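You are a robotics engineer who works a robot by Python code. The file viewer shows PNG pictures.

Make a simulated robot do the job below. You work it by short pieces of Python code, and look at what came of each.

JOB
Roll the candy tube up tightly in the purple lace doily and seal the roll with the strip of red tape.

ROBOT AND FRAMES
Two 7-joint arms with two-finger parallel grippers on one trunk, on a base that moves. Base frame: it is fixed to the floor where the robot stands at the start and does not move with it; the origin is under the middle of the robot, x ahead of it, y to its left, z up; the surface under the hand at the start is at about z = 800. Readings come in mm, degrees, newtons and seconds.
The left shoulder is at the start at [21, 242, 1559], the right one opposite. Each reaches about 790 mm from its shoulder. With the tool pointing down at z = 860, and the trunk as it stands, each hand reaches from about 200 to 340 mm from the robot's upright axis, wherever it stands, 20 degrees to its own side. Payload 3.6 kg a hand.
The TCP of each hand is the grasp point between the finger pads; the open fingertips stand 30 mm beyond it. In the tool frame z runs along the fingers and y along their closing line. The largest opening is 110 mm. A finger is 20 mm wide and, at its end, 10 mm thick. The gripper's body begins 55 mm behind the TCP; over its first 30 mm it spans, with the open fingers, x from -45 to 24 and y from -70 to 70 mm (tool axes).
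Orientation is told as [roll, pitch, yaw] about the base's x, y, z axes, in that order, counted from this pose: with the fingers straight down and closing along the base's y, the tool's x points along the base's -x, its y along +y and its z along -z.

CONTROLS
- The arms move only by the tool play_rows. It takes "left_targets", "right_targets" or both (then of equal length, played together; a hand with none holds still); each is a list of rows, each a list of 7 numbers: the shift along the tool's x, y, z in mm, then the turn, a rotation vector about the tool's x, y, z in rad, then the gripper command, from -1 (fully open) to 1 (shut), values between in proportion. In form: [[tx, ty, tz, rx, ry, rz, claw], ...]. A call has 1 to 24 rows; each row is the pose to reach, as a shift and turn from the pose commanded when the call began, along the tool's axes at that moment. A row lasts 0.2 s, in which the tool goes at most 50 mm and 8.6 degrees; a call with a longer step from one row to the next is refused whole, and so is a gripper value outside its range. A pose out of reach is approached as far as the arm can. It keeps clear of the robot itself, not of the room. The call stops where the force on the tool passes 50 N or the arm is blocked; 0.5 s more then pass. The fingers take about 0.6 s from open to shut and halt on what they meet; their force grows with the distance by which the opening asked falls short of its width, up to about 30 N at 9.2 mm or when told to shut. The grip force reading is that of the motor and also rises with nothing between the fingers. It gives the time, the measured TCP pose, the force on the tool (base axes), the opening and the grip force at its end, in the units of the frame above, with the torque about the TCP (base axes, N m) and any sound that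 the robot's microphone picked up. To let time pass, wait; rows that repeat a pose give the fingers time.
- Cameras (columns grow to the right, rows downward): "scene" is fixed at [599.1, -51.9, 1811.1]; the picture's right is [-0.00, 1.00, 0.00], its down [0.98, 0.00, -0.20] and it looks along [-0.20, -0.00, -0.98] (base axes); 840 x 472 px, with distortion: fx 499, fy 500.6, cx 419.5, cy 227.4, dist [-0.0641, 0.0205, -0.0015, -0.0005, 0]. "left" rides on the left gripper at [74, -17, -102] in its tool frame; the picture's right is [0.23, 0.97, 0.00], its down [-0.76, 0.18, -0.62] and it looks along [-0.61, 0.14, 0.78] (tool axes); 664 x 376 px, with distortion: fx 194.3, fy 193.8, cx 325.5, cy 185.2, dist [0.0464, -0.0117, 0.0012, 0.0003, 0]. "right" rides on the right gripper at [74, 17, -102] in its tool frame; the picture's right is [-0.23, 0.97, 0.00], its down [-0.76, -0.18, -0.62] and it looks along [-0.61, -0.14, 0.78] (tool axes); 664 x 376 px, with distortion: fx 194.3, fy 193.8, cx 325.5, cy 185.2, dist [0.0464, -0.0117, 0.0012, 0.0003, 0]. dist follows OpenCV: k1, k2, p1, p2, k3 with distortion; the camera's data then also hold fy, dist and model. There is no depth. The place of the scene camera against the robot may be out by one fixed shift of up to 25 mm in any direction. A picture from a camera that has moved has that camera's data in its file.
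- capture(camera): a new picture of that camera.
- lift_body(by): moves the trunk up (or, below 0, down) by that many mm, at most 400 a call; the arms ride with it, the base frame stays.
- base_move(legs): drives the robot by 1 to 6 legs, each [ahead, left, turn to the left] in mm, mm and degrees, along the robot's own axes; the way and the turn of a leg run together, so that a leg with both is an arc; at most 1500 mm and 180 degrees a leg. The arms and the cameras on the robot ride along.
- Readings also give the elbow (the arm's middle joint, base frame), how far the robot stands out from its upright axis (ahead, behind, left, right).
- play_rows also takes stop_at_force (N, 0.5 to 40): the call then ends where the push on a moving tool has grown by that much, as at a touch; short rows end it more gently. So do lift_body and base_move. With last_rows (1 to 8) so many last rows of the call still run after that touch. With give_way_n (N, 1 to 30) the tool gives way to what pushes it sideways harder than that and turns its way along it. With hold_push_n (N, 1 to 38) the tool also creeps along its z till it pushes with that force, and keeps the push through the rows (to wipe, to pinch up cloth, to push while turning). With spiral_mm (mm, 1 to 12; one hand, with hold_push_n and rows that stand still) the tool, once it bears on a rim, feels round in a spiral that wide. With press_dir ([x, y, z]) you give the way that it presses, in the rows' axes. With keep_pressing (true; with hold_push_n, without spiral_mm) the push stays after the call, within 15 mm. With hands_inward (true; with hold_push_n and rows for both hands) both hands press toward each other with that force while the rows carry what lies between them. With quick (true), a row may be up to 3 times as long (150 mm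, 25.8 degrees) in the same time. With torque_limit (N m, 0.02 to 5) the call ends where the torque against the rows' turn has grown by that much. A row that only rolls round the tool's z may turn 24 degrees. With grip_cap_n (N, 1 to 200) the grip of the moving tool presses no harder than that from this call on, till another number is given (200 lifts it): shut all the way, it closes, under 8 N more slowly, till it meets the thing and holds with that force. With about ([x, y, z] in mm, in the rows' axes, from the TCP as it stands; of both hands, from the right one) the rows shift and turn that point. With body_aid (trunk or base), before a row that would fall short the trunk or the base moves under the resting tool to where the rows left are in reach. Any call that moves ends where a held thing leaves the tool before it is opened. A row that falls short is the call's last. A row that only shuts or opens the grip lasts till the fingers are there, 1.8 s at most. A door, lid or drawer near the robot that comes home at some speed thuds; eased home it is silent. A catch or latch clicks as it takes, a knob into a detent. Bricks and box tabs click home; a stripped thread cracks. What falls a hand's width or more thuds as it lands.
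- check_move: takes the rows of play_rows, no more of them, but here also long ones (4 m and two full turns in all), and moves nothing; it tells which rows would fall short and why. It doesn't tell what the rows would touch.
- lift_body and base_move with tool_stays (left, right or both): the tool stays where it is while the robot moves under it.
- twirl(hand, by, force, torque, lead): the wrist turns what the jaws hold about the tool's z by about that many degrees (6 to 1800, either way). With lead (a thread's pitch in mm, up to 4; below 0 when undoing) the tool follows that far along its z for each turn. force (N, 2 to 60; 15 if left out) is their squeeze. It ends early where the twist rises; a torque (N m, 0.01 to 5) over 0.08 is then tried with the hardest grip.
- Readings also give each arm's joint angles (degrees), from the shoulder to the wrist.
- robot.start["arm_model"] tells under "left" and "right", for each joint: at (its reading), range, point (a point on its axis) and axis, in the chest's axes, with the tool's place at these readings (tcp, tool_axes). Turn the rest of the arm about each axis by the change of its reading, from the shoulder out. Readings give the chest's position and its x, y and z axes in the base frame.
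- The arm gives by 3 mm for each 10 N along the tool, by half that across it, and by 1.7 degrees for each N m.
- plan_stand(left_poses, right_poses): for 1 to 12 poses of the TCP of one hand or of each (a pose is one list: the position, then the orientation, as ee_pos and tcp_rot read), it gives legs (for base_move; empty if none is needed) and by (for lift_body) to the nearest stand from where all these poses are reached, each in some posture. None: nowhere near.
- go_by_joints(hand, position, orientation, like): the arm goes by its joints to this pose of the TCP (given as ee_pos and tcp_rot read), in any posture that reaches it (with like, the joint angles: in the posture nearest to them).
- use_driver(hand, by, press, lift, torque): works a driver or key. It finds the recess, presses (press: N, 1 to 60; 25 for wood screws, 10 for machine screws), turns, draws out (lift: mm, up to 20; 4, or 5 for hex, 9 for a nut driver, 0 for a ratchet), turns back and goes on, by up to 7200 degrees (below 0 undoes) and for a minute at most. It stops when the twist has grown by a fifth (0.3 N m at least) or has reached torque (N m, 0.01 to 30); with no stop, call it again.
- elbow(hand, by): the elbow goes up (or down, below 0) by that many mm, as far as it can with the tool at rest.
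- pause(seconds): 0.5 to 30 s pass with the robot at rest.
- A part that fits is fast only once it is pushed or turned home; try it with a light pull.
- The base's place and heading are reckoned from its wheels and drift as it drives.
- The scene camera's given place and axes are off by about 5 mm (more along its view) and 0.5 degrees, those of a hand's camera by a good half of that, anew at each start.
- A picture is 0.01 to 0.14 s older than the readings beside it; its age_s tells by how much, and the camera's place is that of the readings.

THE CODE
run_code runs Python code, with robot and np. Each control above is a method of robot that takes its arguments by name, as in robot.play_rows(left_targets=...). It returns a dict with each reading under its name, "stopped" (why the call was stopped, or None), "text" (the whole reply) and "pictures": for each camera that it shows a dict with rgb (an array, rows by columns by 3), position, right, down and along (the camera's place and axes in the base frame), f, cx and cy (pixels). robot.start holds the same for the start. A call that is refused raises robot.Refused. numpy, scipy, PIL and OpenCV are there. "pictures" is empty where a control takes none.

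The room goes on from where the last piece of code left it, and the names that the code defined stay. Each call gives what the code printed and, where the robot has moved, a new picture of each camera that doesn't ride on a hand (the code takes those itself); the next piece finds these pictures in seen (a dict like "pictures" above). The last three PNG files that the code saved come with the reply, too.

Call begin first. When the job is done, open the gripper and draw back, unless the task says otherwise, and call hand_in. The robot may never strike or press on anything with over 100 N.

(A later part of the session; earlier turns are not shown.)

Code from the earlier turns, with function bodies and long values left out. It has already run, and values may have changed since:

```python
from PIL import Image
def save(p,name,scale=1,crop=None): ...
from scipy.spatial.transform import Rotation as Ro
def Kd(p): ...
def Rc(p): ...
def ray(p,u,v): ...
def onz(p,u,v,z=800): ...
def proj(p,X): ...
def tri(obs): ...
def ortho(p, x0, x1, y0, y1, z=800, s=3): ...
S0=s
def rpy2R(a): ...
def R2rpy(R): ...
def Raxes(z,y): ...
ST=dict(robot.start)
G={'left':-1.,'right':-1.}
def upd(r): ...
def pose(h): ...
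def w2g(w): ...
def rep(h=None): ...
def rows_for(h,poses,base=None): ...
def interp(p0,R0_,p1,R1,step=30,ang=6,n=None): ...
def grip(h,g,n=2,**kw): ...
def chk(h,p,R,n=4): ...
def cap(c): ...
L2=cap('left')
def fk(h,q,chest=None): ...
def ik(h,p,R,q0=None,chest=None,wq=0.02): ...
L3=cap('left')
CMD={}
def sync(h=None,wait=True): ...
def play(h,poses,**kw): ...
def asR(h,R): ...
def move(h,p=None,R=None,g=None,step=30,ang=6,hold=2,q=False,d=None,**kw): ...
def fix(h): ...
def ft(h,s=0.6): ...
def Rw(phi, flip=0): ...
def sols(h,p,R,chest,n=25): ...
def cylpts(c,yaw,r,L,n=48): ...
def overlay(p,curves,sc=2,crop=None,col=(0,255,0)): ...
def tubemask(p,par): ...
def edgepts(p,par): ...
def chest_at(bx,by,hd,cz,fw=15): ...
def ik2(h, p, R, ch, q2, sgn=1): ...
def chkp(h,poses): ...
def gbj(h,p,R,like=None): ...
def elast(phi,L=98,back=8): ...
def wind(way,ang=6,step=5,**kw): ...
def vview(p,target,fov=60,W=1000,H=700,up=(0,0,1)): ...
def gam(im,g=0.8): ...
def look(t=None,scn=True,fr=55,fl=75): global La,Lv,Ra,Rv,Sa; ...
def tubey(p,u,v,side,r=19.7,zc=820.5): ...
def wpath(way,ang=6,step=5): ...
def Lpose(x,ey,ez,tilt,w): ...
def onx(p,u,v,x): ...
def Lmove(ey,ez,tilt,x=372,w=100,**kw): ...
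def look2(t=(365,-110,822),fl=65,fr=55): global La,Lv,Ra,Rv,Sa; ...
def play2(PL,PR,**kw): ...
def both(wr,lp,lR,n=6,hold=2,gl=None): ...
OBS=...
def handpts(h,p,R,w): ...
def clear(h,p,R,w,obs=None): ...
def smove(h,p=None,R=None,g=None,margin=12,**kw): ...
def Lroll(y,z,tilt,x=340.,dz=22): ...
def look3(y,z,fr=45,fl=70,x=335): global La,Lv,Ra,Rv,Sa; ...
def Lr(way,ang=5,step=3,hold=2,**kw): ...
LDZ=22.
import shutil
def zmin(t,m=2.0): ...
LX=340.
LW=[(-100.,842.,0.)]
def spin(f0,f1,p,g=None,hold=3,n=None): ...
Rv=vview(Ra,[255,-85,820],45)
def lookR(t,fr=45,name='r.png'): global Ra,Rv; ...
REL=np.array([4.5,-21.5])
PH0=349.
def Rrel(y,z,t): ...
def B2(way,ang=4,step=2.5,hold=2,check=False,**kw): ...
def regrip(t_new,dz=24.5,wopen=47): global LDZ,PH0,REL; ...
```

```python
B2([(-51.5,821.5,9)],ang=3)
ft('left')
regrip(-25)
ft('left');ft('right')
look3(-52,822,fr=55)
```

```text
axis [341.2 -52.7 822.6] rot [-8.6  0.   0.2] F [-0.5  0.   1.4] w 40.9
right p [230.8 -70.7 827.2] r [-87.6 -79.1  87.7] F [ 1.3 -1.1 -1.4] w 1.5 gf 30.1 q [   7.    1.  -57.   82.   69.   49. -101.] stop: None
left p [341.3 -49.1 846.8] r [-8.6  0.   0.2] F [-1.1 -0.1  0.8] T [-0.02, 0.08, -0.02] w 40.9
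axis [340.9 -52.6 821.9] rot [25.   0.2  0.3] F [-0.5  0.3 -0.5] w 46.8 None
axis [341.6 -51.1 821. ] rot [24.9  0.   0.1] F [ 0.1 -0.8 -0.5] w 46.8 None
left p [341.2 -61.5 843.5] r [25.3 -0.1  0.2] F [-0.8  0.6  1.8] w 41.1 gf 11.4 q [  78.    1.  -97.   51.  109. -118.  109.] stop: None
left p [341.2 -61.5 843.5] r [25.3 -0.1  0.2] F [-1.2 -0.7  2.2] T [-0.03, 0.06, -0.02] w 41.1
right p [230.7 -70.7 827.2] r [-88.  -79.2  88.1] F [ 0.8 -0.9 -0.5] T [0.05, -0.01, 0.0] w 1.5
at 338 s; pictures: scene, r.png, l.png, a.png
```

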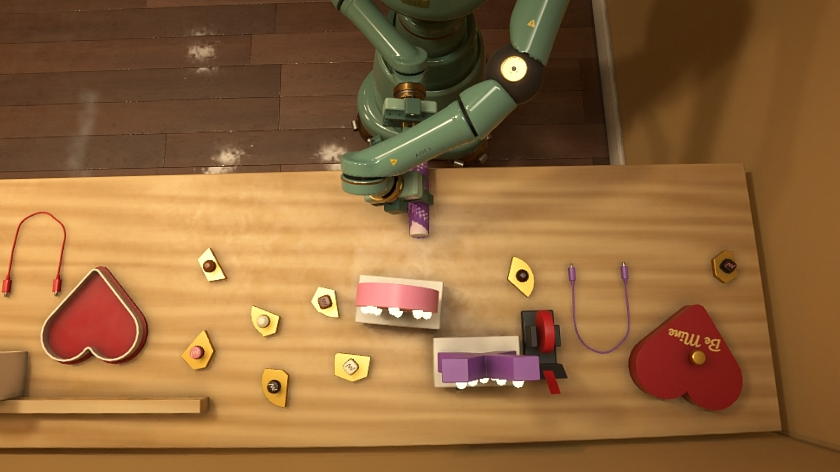

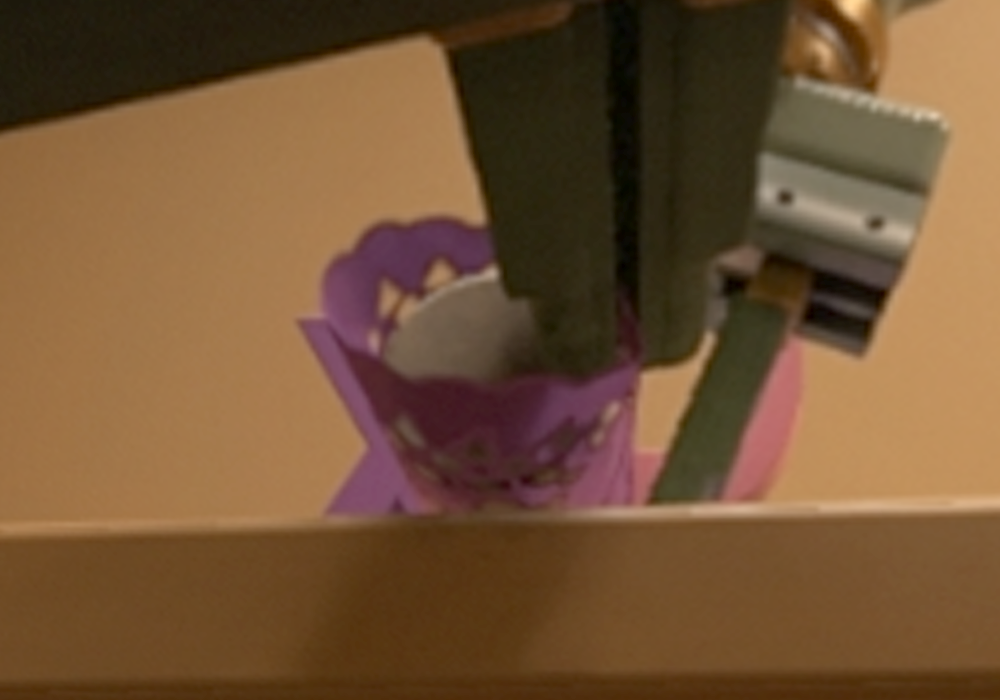

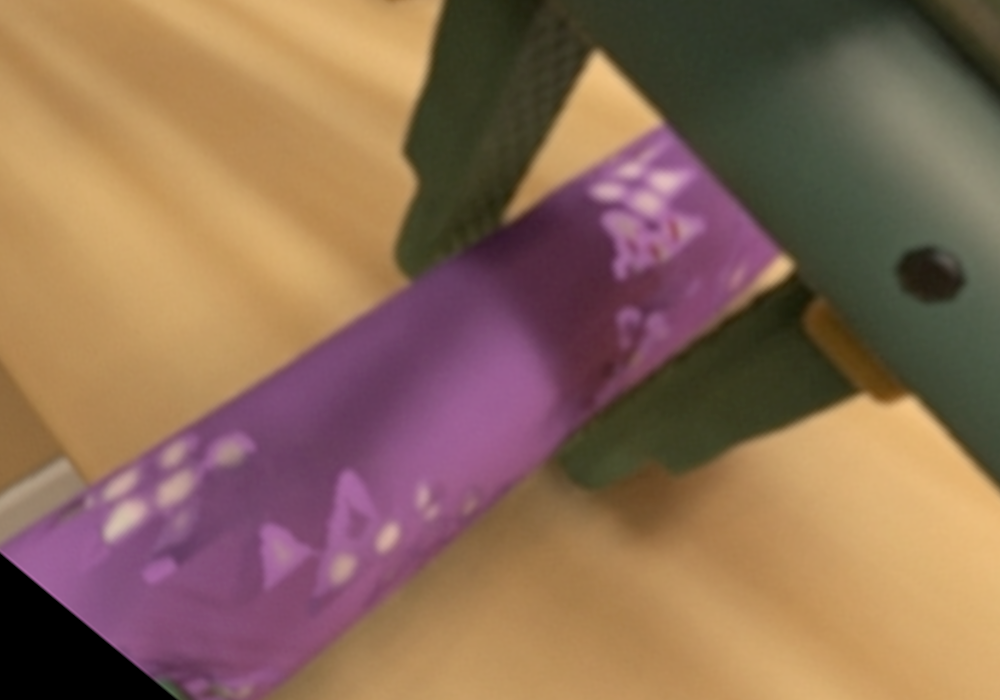

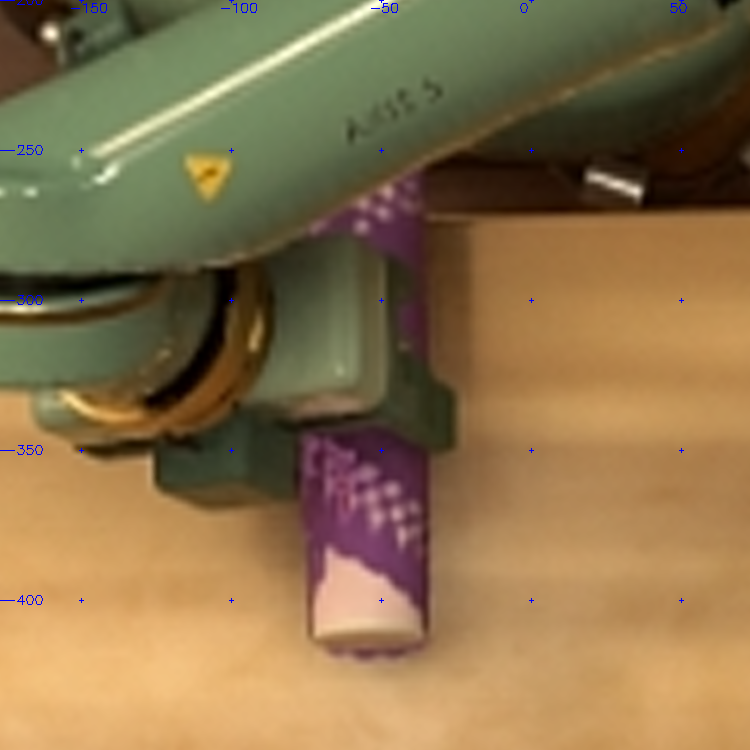

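```python
move('right',g=w2g(7),hold=4)
move('right',d=[-45,0,0],step=5)
spin(101,172,[195,-45,845],g=w2g(90))
look3(-52,822,fr=50);shutil.copy('r.png','b.png')
Lr([(-60,835,-22),(-75,850,0),(-75,850,30)],step=4)
look3(-75,848,fr=50)
save(np.array(Image.open('b.png')),'l.png')
```

```text
right p [230.4 -71.  827.5] r [-87.8 -79.2  88. ] F [0.6 0.  0.6] w 7.0 gf 0.0 q [   7.    1.  -57.   82.   69.   49. -101.] stop: None
right p [185.2 -70.3 826. ] r [-87.7 -79.2  87.9] F [ 0.3 -0.2  0.8] w 7.0 gf 0.0 q [   2.    5.  -59.   88.   66.   52. -102.] stop: None
!! ["right hand out of reach, approached as far as the arm can: row 9 (row 9: the arm would meet the robot's body; short by 2.0 mm and 3.0 degrees)"]
right p [193.5 -43.9 846.8] r [-89.7 -11.1  89.8] F [-0.4  0.  -0.7] w 90.1 gf 0.0 q [  -1.   -2.  -55.   88.   64.   47. -173.] stop: None
axis [343.1 -74.8 850. ] rot [-29.9   0.   -0.1] F [ 0.  -0.2 -0.8] w 40.4 None
at 347 s; pictures: scene, r.png, a.png, l.png
```

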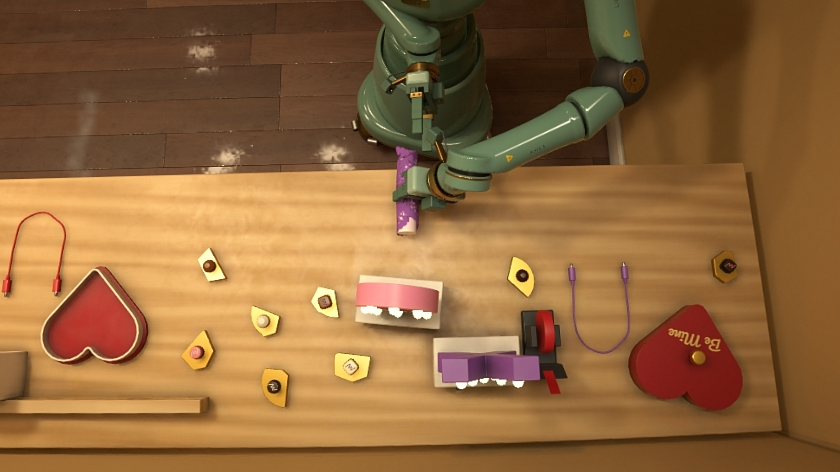

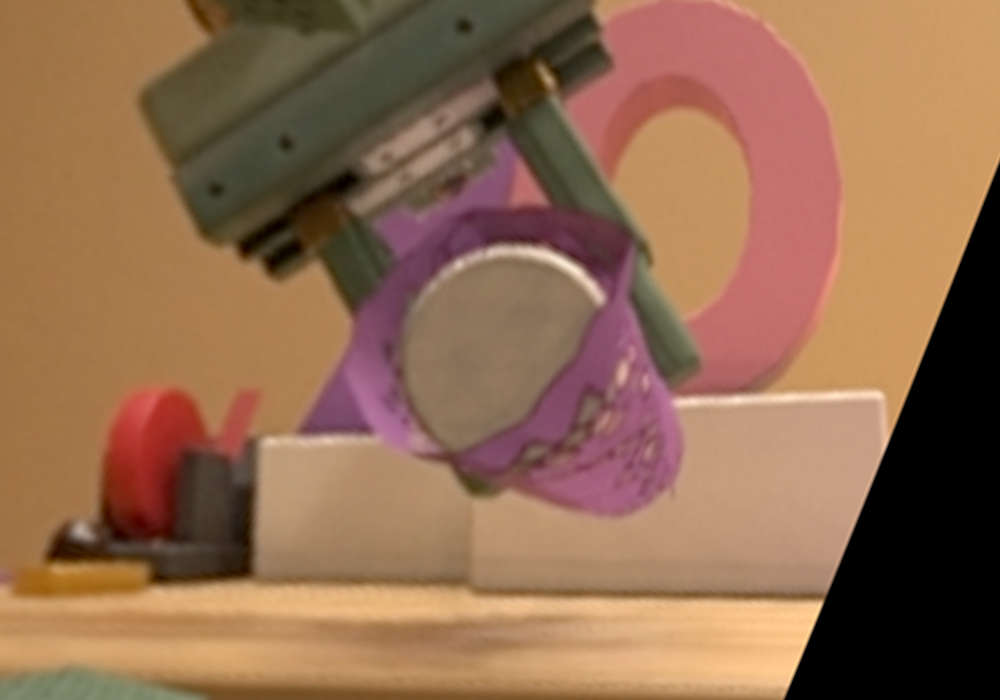

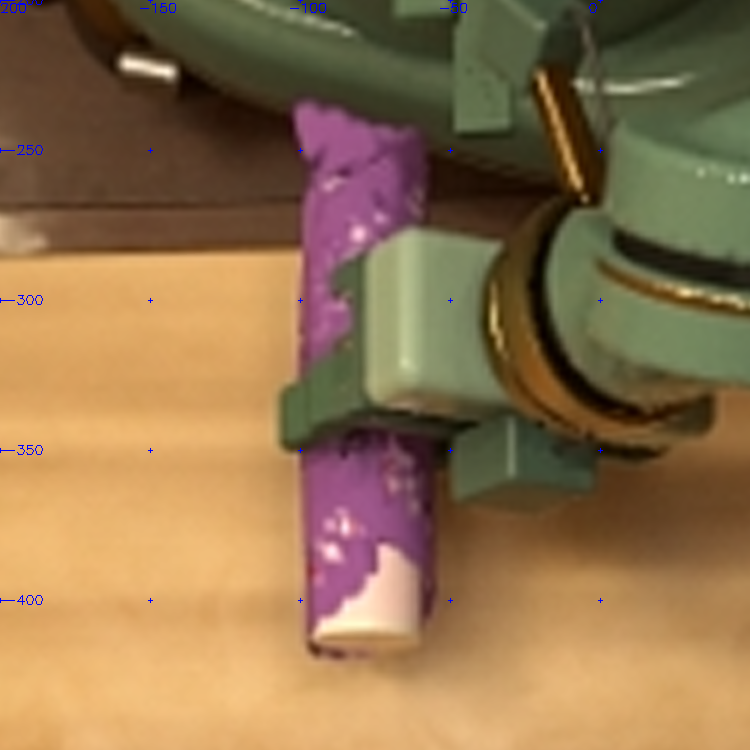

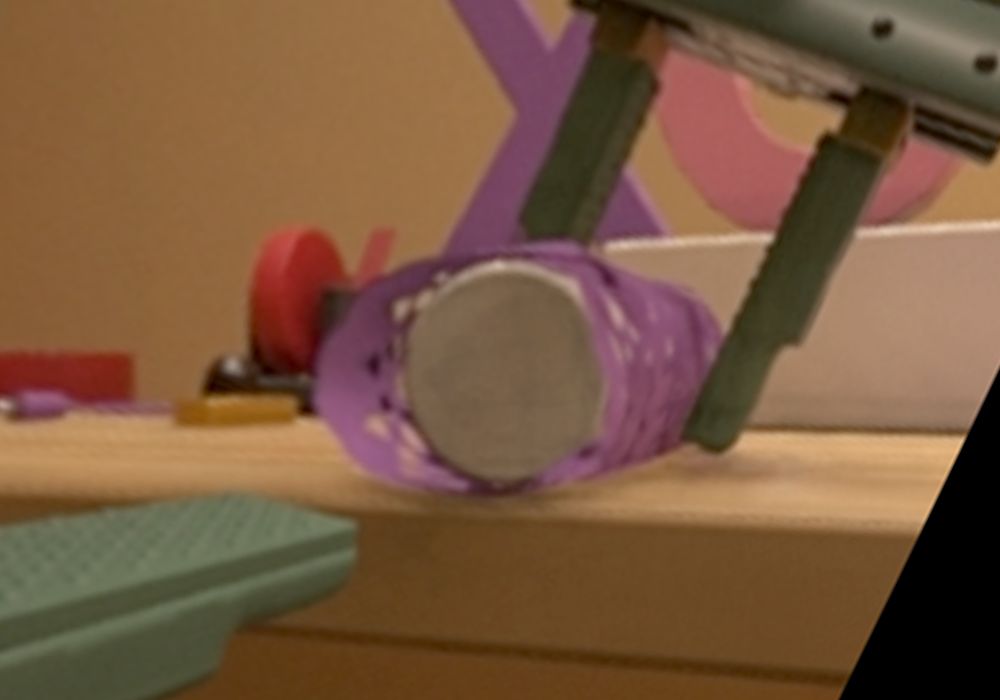

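```python
print('tube end',onx(Rv,505,347,268))
sync('right');print(R2rpy(CMD['right'][1]))
spin(169,-74,[183,-75,850],g=w2g(64))
fix('right')
look3(-75,848,fr=50)
print('check',proj(Rv,[[268,-75,850],[326,-75,850]]))
```

```text
tube end [268.  -74.1 850. ]
[-89.6 -11.4  89.8]
right p [184.8 -76.  849.7] r [ 90.6  74.1 -89.3] F [-0.2  0.3  0.3] w 64.0 gf 0.0 q [ 18.  13. -79.  94.  79.  74.  61.] stop: None
right p [182.5 -73.  850.2] r [ 90.6  74.  -89.4] F [-0.4  0.  -0.5] w 64.0 gf 0.0 q [ 18.  12. -80.  94.  78.  74.  61.] stop: None
check [[498.7 323.7]
 [491.6 233.6]]
at 356 s; pictures: scene, r.png, l.png, a.png
```

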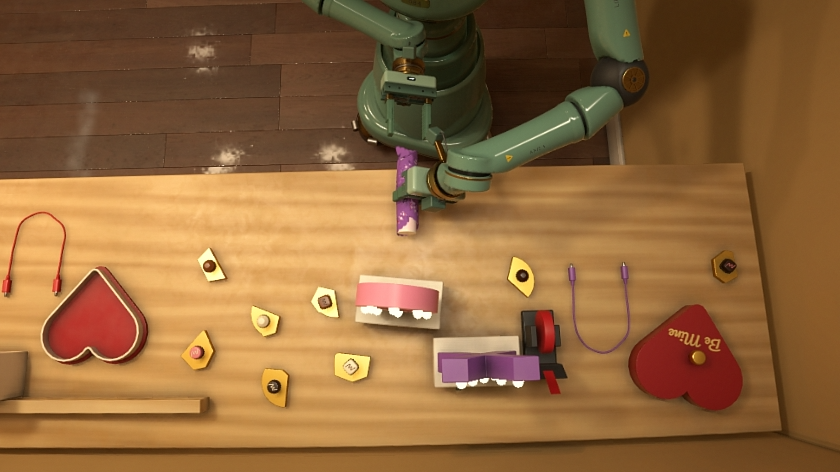

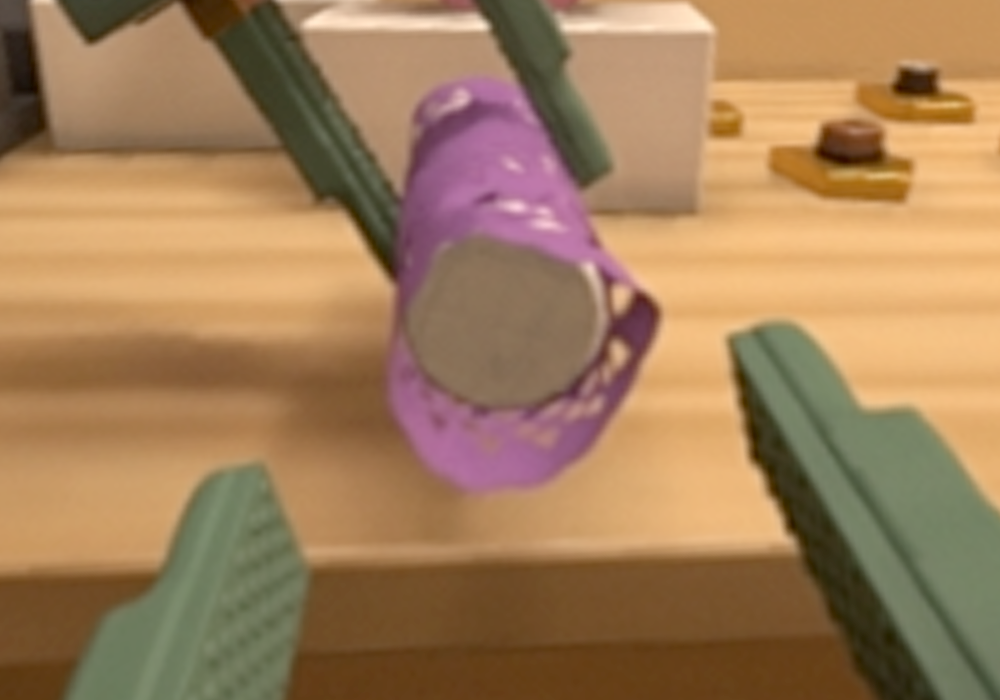

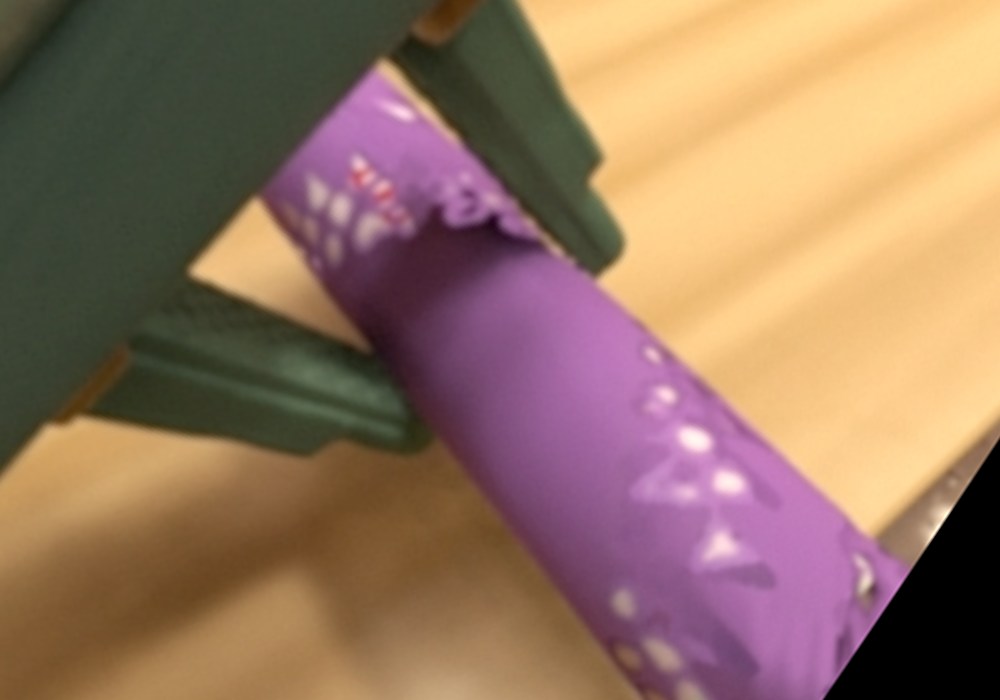

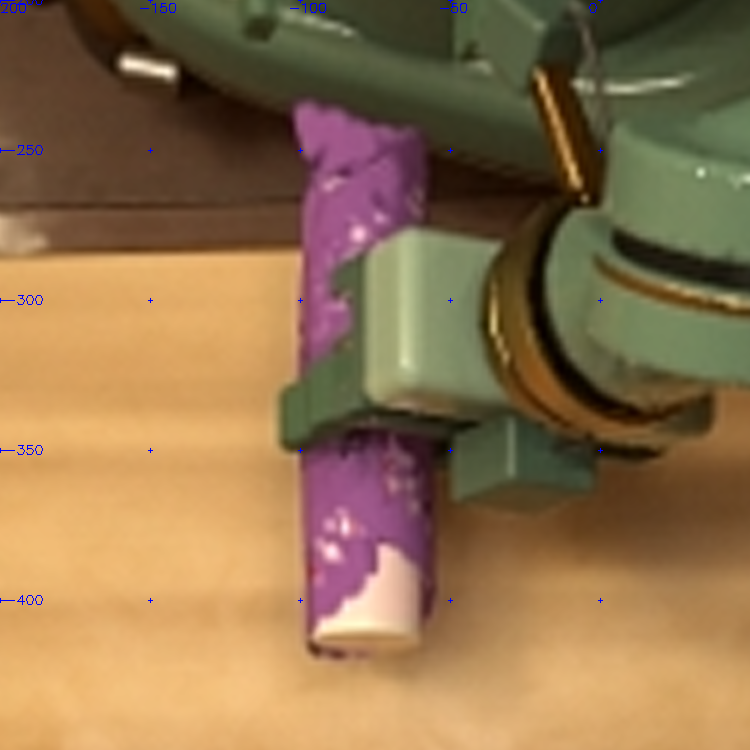

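```python
move('right',[250,-76,850],step=8,hold=0,q=True)
move('right',[282,-76,850],step=4,hold=3)
lookR([300,-75,850],name='b.png',fr=60)
for w in [56,49]: move('right',g=w2g(w),hold=1,q=True)
grip('right',1,n=4,grip_cap_n=20)
ft('right');ft('left')
lookR([300,-75,850],fr=60)
```

```text
right p [281.2 -74.8 849.9] r [ 90.4  74.2 -89.5] F [-0.1  0.4  0.5] w 64.0 gf 0.2 q [ 28.   5. -76.  79.  87.  66.  68.] stop: None
right p [281.1 -74.4 850.4] r [ 89.7  73.9 -90.2] F [1.7 1.4 0.1] w 41.0 gf 17.5 q [ 29.   5. -77.  79.  88.  67.  67.] stop: None
right p [279.9 -75.1 851.1] r [ 89.7  73.8 -90.2] F [ 1.6  0.3 -0.2] T [-0.01, 0.04, -0.02] w 41.0
left p [342.8 -62.7 871.4] r [-29.9   0.1  -0.1] F [-0.7 -1.   0.4] T [-0.01, 0.07, 0.09] w 40.4
at 366 s; pictures: scene, b.png, r.png
```

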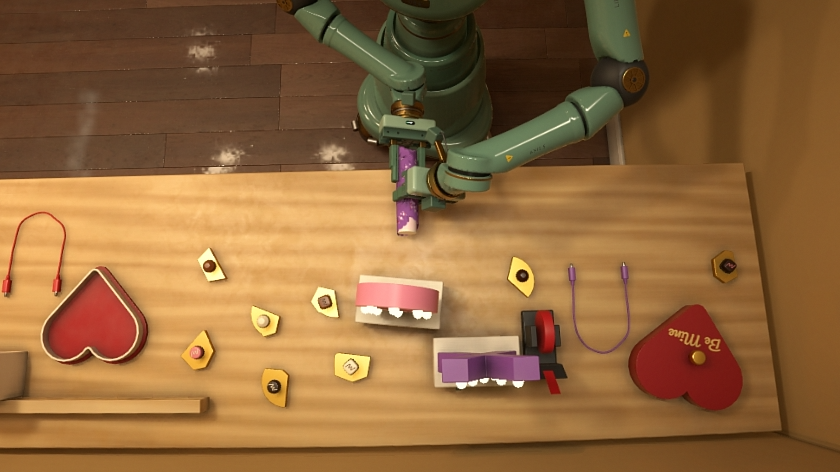

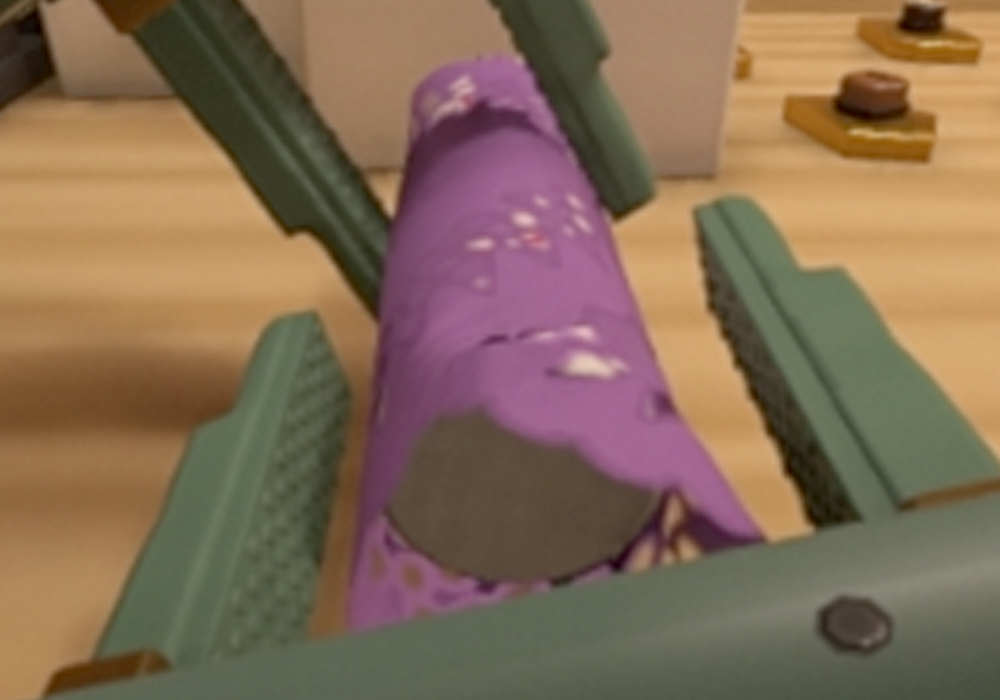

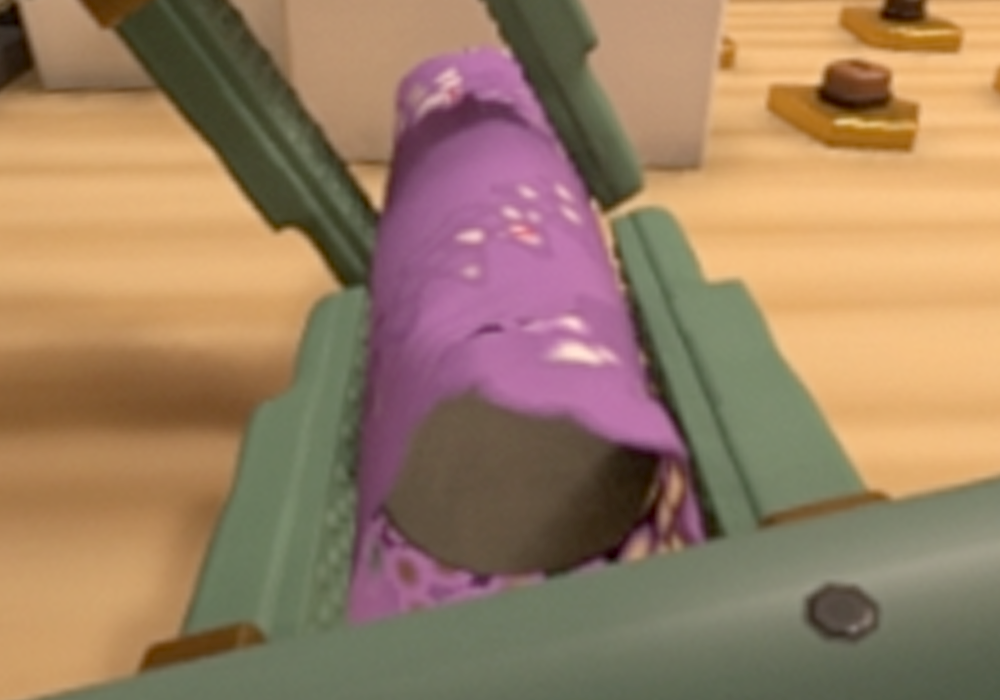

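```python
move('left',g=w2g(50),hold=3,q=True)
move('left',g=w2g(64),hold=1,q=True)
p,R=CMD['left'];smove('left',p-70*R[:,2],step=12,hold=0,q=True)
spin(-74,0,[282,-76,850],hold=0)
smove('left',[345,-10,930],[0,-22,-90],g=-1,hold=2)
spin(0,72,[282,-76,850],hold=2)
ft('right')
Sa=cap('scene');La=cap('left');Lv=vview(La,[326,-76,860],55);save(gam(Lv['rgb']),'l.png')
save(ortho(Sa,200,450,-200,50,z=868,s=3),'a.png')
lookR([320,-76,850],fr=60)
```

```text
right p [279.5 -75.  850.7] r [ 90.1  -0.3 -90.1] F [-0.4 -0.7 -0.2] w 40.3 gf 18.2 q [ 28.   5. -76.  79.  87.  66.  -6.] stop: None
left p [344.3  -9.6 930.4] r [  0.3 -21.8 -90.3] F [-0.5  0.5  0.3] w 109.9 gf 0.0 q [ 67.  40. -67.  96. 102. -89.   1.] stop: None
right p [279.6 -75.  851.3] r [ 90.1 -72.  -90. ] F [-1.1 -0.3 -0.2] w 40.5 gf 18.7 q [ 27.   5. -74.  79.  87.  65. -78.] stop: None
right p [279.5 -75.2 851.1] r [ 90. -72. -90.] F [0.2 0.4 0.3] T [-0.03, 0.04, 0.01] w 40.5
at 379 s; pictures: scene, l.png, a.png, r.png
```

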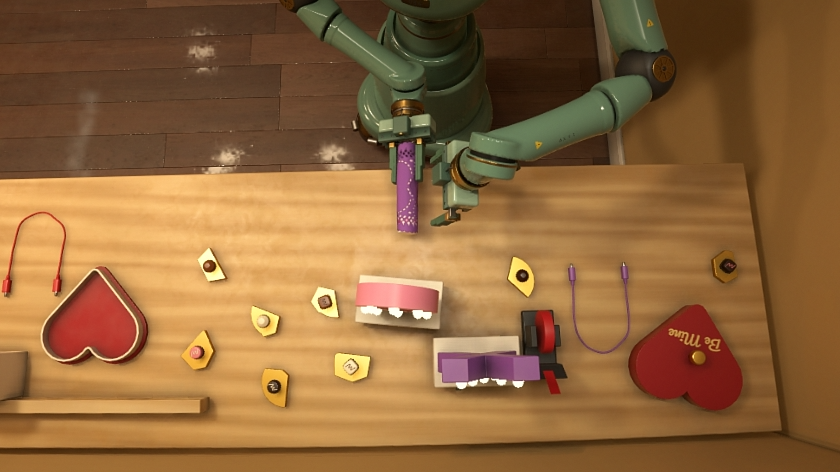

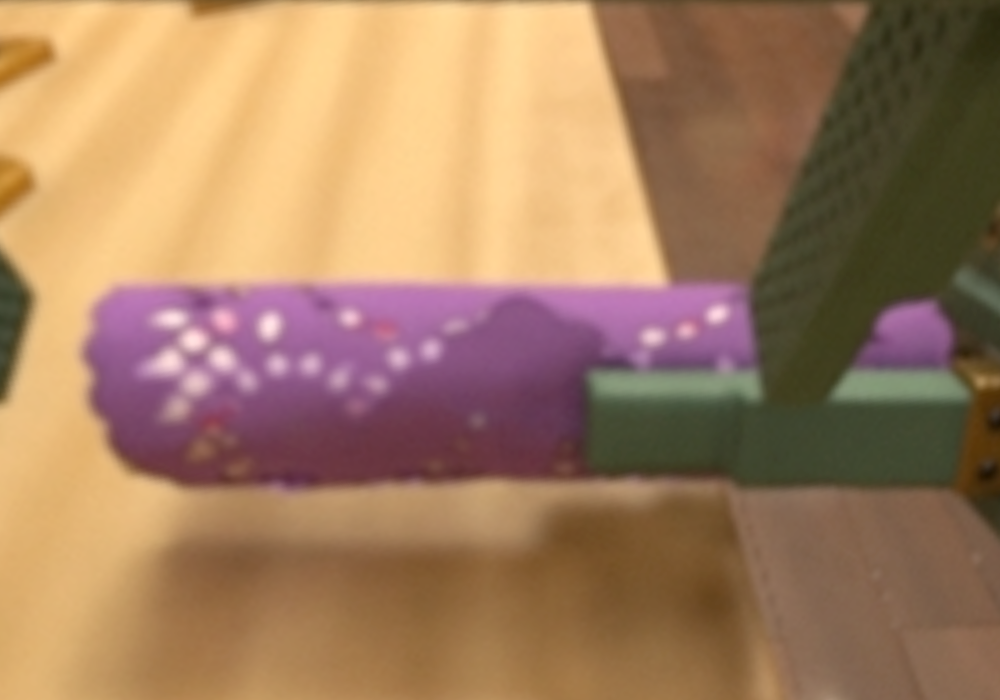

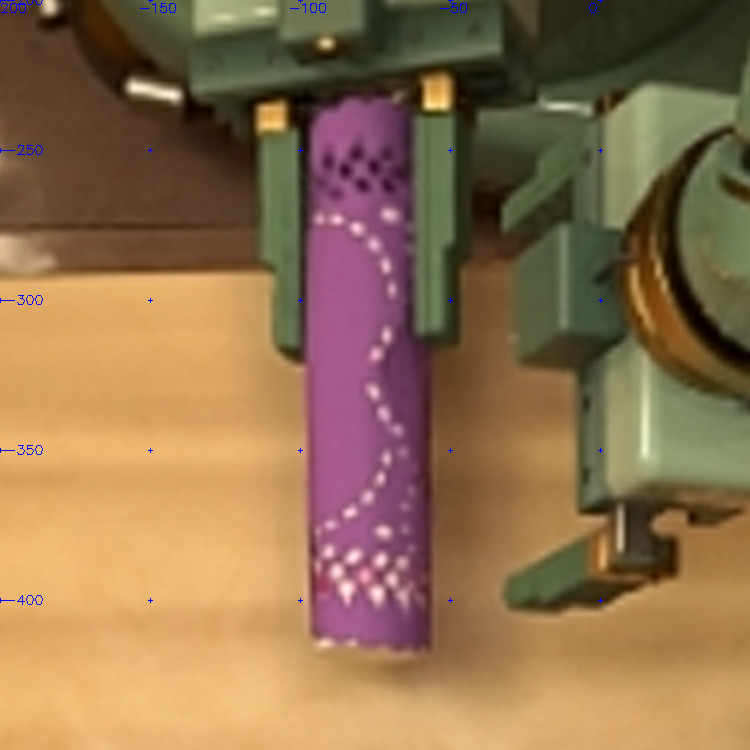

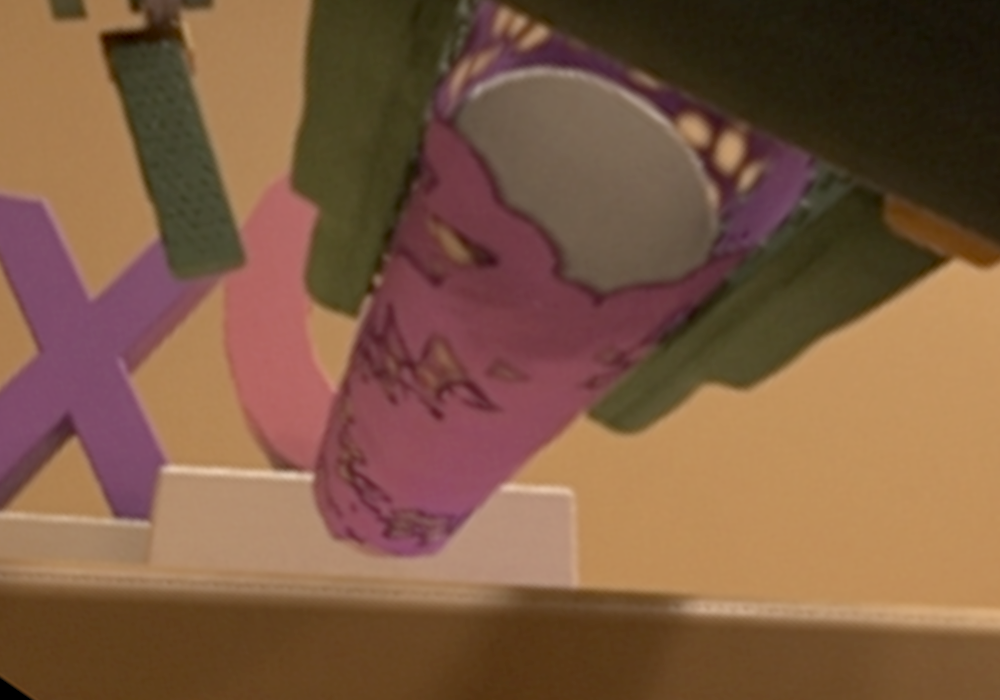

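```python
Lv1=Lv
smove('left',[345,-70,935],[0,0,-90],g=-1,hold=3)
La=cap('left');Lv=vview(La,[326,-76,865],45);save(gam(Lv['rgb']),'l.png')
save(ortho(Sa,290,370,-110,-40,z=872,s=10),'a.png')
print(onz(Lv1,520,297,873),La['position'])
```

```text
left p [345.7 -70.1 935.8] r [  0.2   0.2 -90. ] F [-0.2  0.1  0.5] w 109.9 gf 0.1 q [  80.   20.  -81.   80.  109. -110.   19.] stop: None
[321.5 -78.6 873. ] [ 328.9    4.4 1037.5]
at 380 s; pictures: scene, l.png, a.png
```

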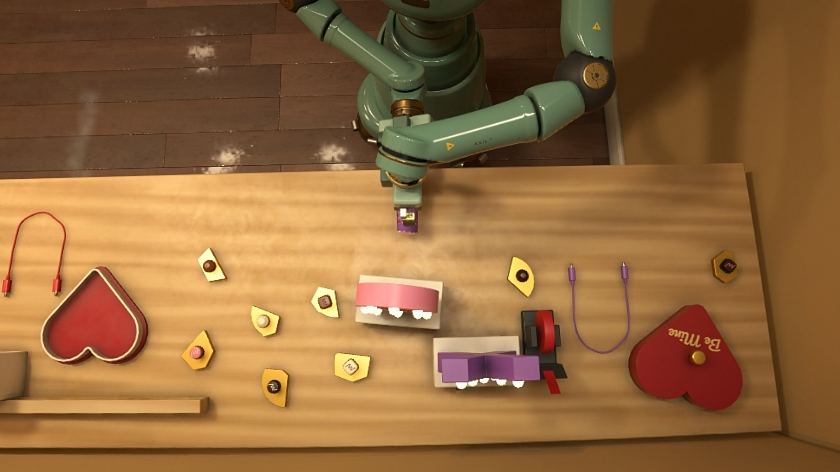

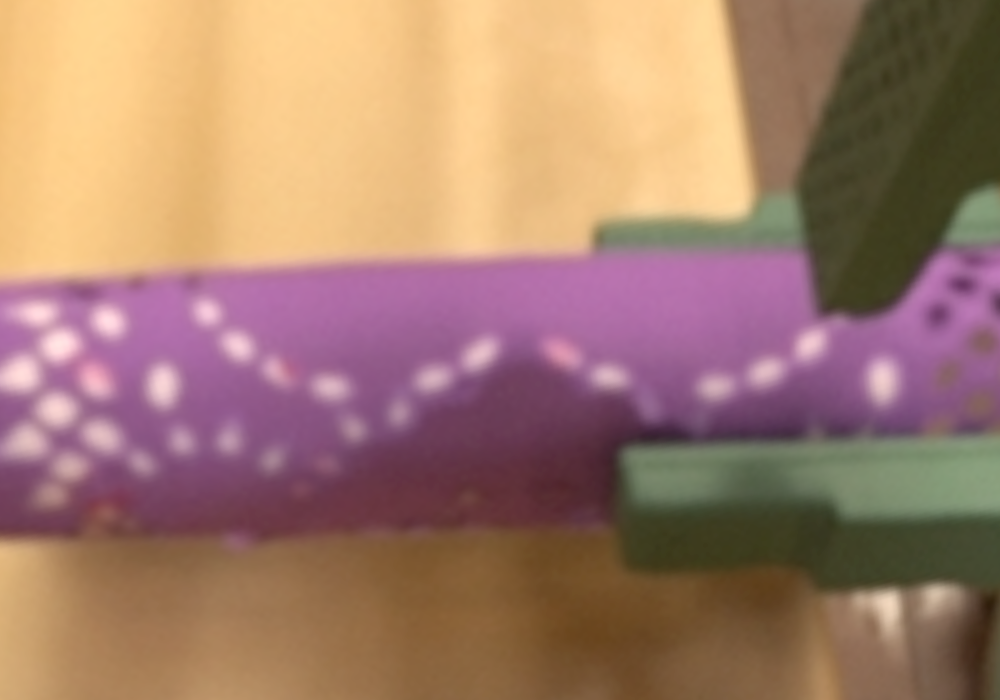

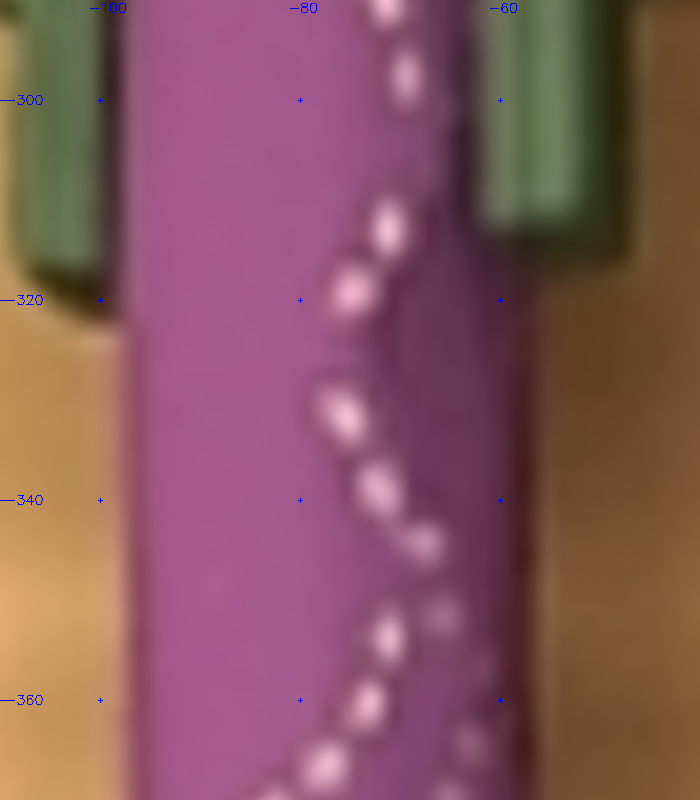

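```python
tip,e=tri([(Lv1,520,297),(Lv,520,353)]);print(tip,e)
P,T=pose('right');TIPH=T.T@(tip-P);print(TIPH,'radius',np.hypot(*TIPH[:2]),'angle ahead of top',np.degrees(np.arctan2(tip[1]-P[1],tip[2]-P[2])))
spin(72,0,[282,-76,870],hold=2)
tdir=np.array([714-681.7,0,917-865.8]);tdir/=np.linalg.norm(tdir);ndir=np.array([tdir[2],0,-tdir[0]])
print(tdir,ndir)
TEND=np.array([713.,191,917.5])
for al in (0,30,60,90):
    a=-np.cos(np.radians(al))*tdir-np.sin(np.radians(al))*np.array([0,1.,0])
    for sg in(1,-1):
        R=Raxes(a,sg*ndir);tipp=TEND-tdir*12;p=tipp-a*25
        r=robot.plan_stand(left_poses=[[float(x) for x in list(p)+list(R2rpy(R))],[float(x) for x in list(p-a*50)+list(R2rpy(R))]])
        print(al,sg,R[:,0].round(2),clear('left',p,R,20),r['text'].replace('\n',' | '))
```

```text
[322.6 -68.2 880.4] [0.8, 0.8]
[-25.6  15.9  43.1] radius 30.184875522789604 angle ahead of top 13.728206416667136
right p [282.1 -76.1 868.8] r [ 90.   -0.2 -89.9] F [-0.6 -1.1 -1.6] w 40.1 gf 18.2 q [ 27.   6. -73.  84.  90.  64. -11.] stop: None
[0.5 0.  0.8] [ 0.8  0.  -0.5]
0 1 [-0.  1.  0.] (19, 'disp') legs: [[300.0, 225.0, 0.0], [0.0, 0.0, -30.0]] | by: 0.0
0 -1 [ 0. -1.  0.] (19, 'disp') legs: [[300.0, 225.0, 0.0], [0.0, 0.0, -30.0]] | by: 0.0
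30 1 [-0.3  0.9 -0.4] (15, 'disp') legs: [[300.0, 225.0, 0.0], [0.0, 0.0, -30.0]] | by: 0.0
30 -1 [ 0.3 -0.9  0.4] (15, 'disp') legs: [[300.0, 225.0, 0.0], [0.0, 0.0, -30.0]] | by: 0.0
60 1 [-0.5  0.5 -0.7] (13, 'disp') legs: [[300.0, 300.0, 0.0], [0.0, 0.0, -15.0]] | by: 0.0
60 -1 [ 0.5 -0.5  0.7] (13, 'disp') legs: [[300.0, 300.0, 0.0], [0.0, 0.0, -15.0]] | by: 0.0
90 1 [-0.5  0.  -0.8] (0, 'lid') legs: [[225.0, 375.0, 0.0]] | by: -100.0
90 -1 [ 0.5 -0.   0.8] (0, 'lid') legs: [[225.0, 375.0, 0.0]] | by: -100.0
at 383 s; pictures: scene
```

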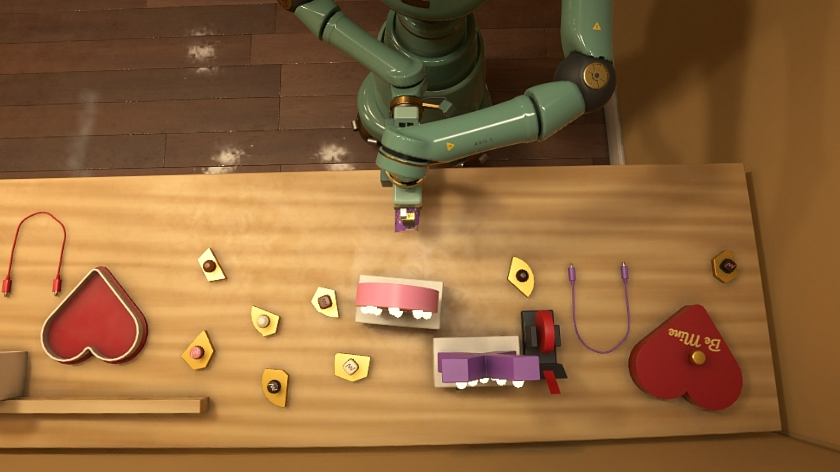

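```python
print('table far edge',onz(S0,550,437),onz(S0,780,431),onz(L2,700/2,372/2),onz(L2,930/2,402/2),onz(L3,700/2,349/2))
for u,v in [(1018,617),(1018,688),(940,617)]: print('X top',onz(S0,200+u/3,150+v/3,1064.5))
def chest2(bx,by,hd):
    A=Ro.from_euler('z',hd,degrees=True).as_matrix()
    return np.array([bx,by,1219])+A@np.array([41,0,0]),A@Ro.from_euler('y',6.9,degrees=True).as_matrix()
for b in [(20,20,-30),(40,20,-35),(30,40,-40)]:
    ch=chest2(*b)
    for pit in (0,10):
        R=Raxes([-np.sin(np.radians(pit)),0,-np.cos(np.radians(pit))],[1,0,0])
        for z in (932,1000):
            q,e=ik('left',np.array([706,191,z]),R,[70,20,-80,60,100,-100,10],ch);print(b,pit,z,q.round(),round(e,1),fk('left',q,ch)[2][3].round(),R[:,0])
```

```text
table far edge [805.5 201.3 800. ] [802.5 662.7 800. ] [828.8 375.9 800. ] [806.6 692.  800. ] [825.2 225.8 800. ]
X top [ 637.8  123.6 1064.5]
X top [ 671.3  122.4 1064.5]
X top [ 637.6   85.4 1064.5]
(20, 20, -30) 0 932 [  71.   61.  -69.   71.  111. -103.  -20.] 0.0 [ 463.  345. 1152.] [-0.  1.  0.]
(20, 20, -30) 0 1000 [  79.   63.  -68.   74.  119. -114.  -13.] 0.0 [ 465.  350. 1178.] [-0.  1.  0.]
(20, 20, -30) 10 932 [  74.   55.  -68.   57.  121. -115.  -21.] 0.0 [ 478.  312. 1148.] [0. 1. 0.]
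(20, 20, -30) 10 1000 [  83.   57.  -70.   61.  130. -126.  -13.] 0.0 [ 480.  320. 1179.] [0. 1. 0.]
(40, 20, -35) 0 932 [ 69.  74. -72.  83. 113. -97. -17.] 0.0 [ 480.  365. 1173.] [-0.  1.  0.]
(40, 20, -35) 0 1000 [  77.   76.  -70.   86.  121. -110.  -11.] 0.0 [ 479.  370. 1191.] [-0.  1.  0.]
(40, 20, -35) 10 932 [  70.   69.  -70.   72.  124. -110.  -18.] 0.0 [ 494.  339. 1163.] [0. 1. 0.]
(40, 20, -35) 10 1000 [  79.   71.  -71.   75.  132. -122.   -9.] 0.0 [ 494.  346. 1187.] [0. 1. 0.]
(30, 40, -40) 0 932 [ 69.  80. -74.  84. 114. -93. -18.] 0.0 [ 485.  368. 1184.] [-0.  1.  0.]
(30, 40, -40) 0 1000 [  76.   82.  -71.   87.  121. -107.  -11.] 0.0 [ 482.  374. 1200.] [-0.  1.  0.]
(30, 40, -40) 10 932 [  69.   74.  -71.   73.  125. -106.  -19.] 0.0 [ 499.  344. 1172.] [0. 1. 0.]
(30, 40, -40) 10 1000 [  78.   76.  -71.   76.  133. -120.  -10.] 0.0 [ 498.  350. 1193.] [0. 1. 0.]
at 383 s; pictures: none, as the robot has not moved
```

```python
print(OBS)
print({k:v for k,v in ST.items() if k not in('text','pictures')})
print(CMD,G)
p=cap('scene'); save(p['rgb'],'s.png') if True else None
```

```text
{'Oplinth': ([495, -178, 800], [602, -4, 878]), 'O': ([508, -175, 878], [585, -10, 1060]), 'Xplinth': ([610, -30, 800], [705, 140, 880]), 'X': ([635, -25, 880], [705, 140, 1070]), 'disp': ([558, 150, 800], [694, 226, 890]), 'candy': ([448, 122, 800], [538, 184, 828]), 'lid': ([560, 260, 800], [765, 520, 860]), 'candy2': ([512, -275, 800], [578, -210, 828])}
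{'stopped': None, 'time_s': 382.5, 'left_ee_pos': [345.6, -69.9, 935.8], 'left_tcp_rot': [0.2, 0.2, -90.0], 'left_force': [0.5, -0.4, 0.1], 'left_wrist_torque': [-0.02, 0.01, 0.03], 'left_grip_width': 109.9, 'left_grip_force': 0.0, 'left_joint angles': [80.5, 20.0, -81.2, 79.7, 109.5, -109.9, 19.0], 'left_elbow': [238.2, 200.7, 1131.0], 'right_ee_pos': [282.1, -76.1, 868.8], 'right_tcp_rot': [90.0, -0.2, -89.9], 'right_force': [-0.6, -1.1, -1.6], 'right_wrist_torque': [0.01, 0.09, -0.03], 'right_grip_width': 40.1, 'right_grip_force': 18.2, 'right_joint angles': [27.0, 5.7, -73.1, 83.6, 89.5, 64.4, -11.1], 'right_elbow': [-80.7, -303.3, 920.4], 'trunk travel left (down, up)': [-331.0, 432.0], 'robot x, y, heading': [-188.1, -20.1, -15.1], 'stands out': [601.0, 326.0, 391.0, 310.0], 'chest position': [-147.2, -31.2, 1217.3], 'chest axes': [[0.9583, -0.2582, -0.1221], [0.2601, 0.9656, -0.0001], [0.1179, -0.0317, 0.9925]], 'arm_model': {'left': {'at': [10.22, -3.1, -31.84, 91.38, 47.85, -126.97, 77.51], 'range': [[-66.0, 170.0], [-23.0, 147.0], [-147.0, 147.0], [2.0, 144.0], [-164.0, 164.0], [-164.0, 164.0], [-172.0, 172.0]], 'point': [[19.6, 173.8, 0.2], [19.6, 241.8, 0.2], [36.2, 236.8, -91.7], [99.2, 209.6, -301.1], [181.1, 159.2, -311.0], [342.9, 56.3, -271.3], [343.0, 56.3, -326.3]], 'axis': [[0.0, -1.0, 0.0001], [0.9841, 0.0, 0.1777], [-0.1774, 0.0541, 0.9826], [-0.5274, -0.8483, -0.0485], [-0.8264, 0.5253, -0.2027], [-0.8465, -0.1873, 0.4984], [-0.0022, 0.0001, 1.0]], 'slides': [False, False, False, False, False, False, False], 'tcp': [343.3, 56.3, -461.3], 'tool_axes': [[-1.0, -0.0001, -0.0022], [-0.0001, 1.0, -0.0001], [0.0022, -0.0001, -1.0]]}, 'right': {'at': [6.16, -4.74, 17.91, 95.37, 130.42, 123.87, 118.32], 'range': [[-66.0, 170.0], [-23.0, 147.0], [-147.0, 147.0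], [2.0, 144.0], [-164.0, 164.0], [-164.0, 164.0], [-172.0, 172.0]], 'point': [[19.6, -173.6, 0.3], [19.6, -241.6, 0.3], [29.6, -233.9, -92.5], [80.7, -224.8, -306.6], [172.6, -252.0, -319.5], [355.6, -313.3, -286.3], [355.7, -313.2, -341.3]], 'axis': [[0.0, -1.0, 0.0001], [-0.9942, 0.0, -0.1076], [0.1073, 0.0826, -0.9908], [-0.2972, -0.9483, -0.1112], [0.9346, -0.3128, 0.1696], [0.7633, 0.4113, -0.4983], [0.0022, 0.0005, -1.0]], 'slides': [False, False, False, False, False, False, False], 'tcp': [356.0, -313.2, -476.3], 'tool_axes': [[-1.0, -0.0003, -0.0022], [-0.0003, 1.0, 0.0005], [0.0022, 0.0005, -1.0]]}}, "left joints allow a turn about the tool's z of": [200.0, -160.0], "right joints allow a turn about the tool's z of": [180.0, -160.0], 'stopped in row 8 (right hand)': "the force on the tool changed by as much as was asked; the commanded pose now lies on the row's line, as far along as the tool got", 'left_mean force': [-0.23, -0.16, -0.33], 'right_mean force': [-0.13, 0.19, -1.25], 'stopped in row 6 (right hand)': "the force on the tool changed by as much as was asked; the commanded pose now lies on the row's line, as far along as the tool got", 'stopped in row 10 (right hand)': "the force on the tool changed by as much as was asked; the commanded pose now lies on the row's line, as far along as the tool got", 'stopped in row 7 (right hand)': "the force on the tool changed by as much as was asked; the commanded pose now lies on the row's line, as far along as the tool got", 'stopped in row 11 (left hand)': "the force on the tool changed by as much as was asked; the commanded pose now lies on the row's line, as far along as the tool got", 'stopped in row 10 (left hand)': "the force on the tool changed by as much as was asked; the commanded pose now lies on the row's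 line, as far along as the tool got", 'right hand out of reach, approached as far as the arm can': "row 9 (row 9: the arm would meet the robot's body; short by 2.0 mm and 3.0 degrees)"}
{'left': (array([345., -70., 935.]), array([[-0.,  1.,  0.],
       [ 1.,  0., -0.],
       [-0.,  0., -1.]])), 'right': (array([282., -76., 870.]), array([[0., 0., 1.],
       [1., 0., 0.],
       [0., 1., 0.]]))} {'left': -1, 'right': 1}
at 383 s; pictures: s.png
```

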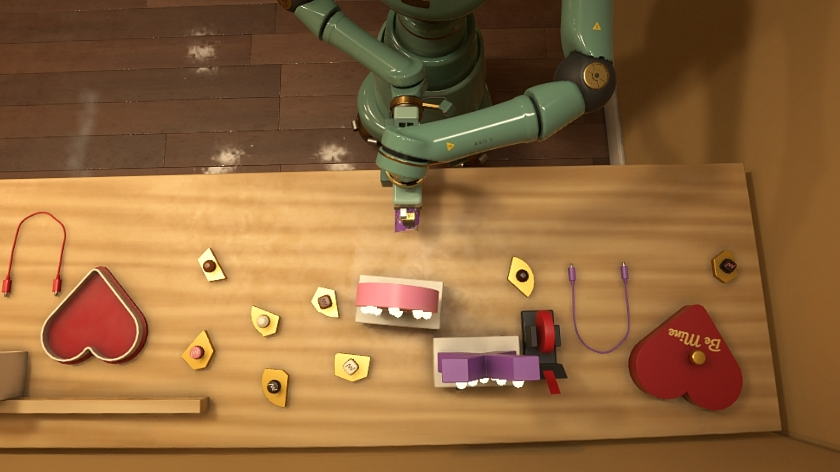

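```python
RL=Raxes([0,0,-1],[1,0,0])
smove('left',[345,-70,1020])
chkp('left',[([300,100,1120],RL),([230,261,1150],RL)])
chkp('right',[([270,-76,930],Rw(0)),([220,-220,980],Rw(0)),([162,-373,980],Rw(0))])
```

```text
left p [ 343.1  -74.2 1020.2] r [  0.3   0.2 -90. ] F [-0.1 -0.6 -0.8] w 109.9 gf 0.0 q [  91.   20.  -82.   82.  123. -118.   26.] stop: None
every row is in reach
every row is in reach
at 384 s; pictures: scene
```

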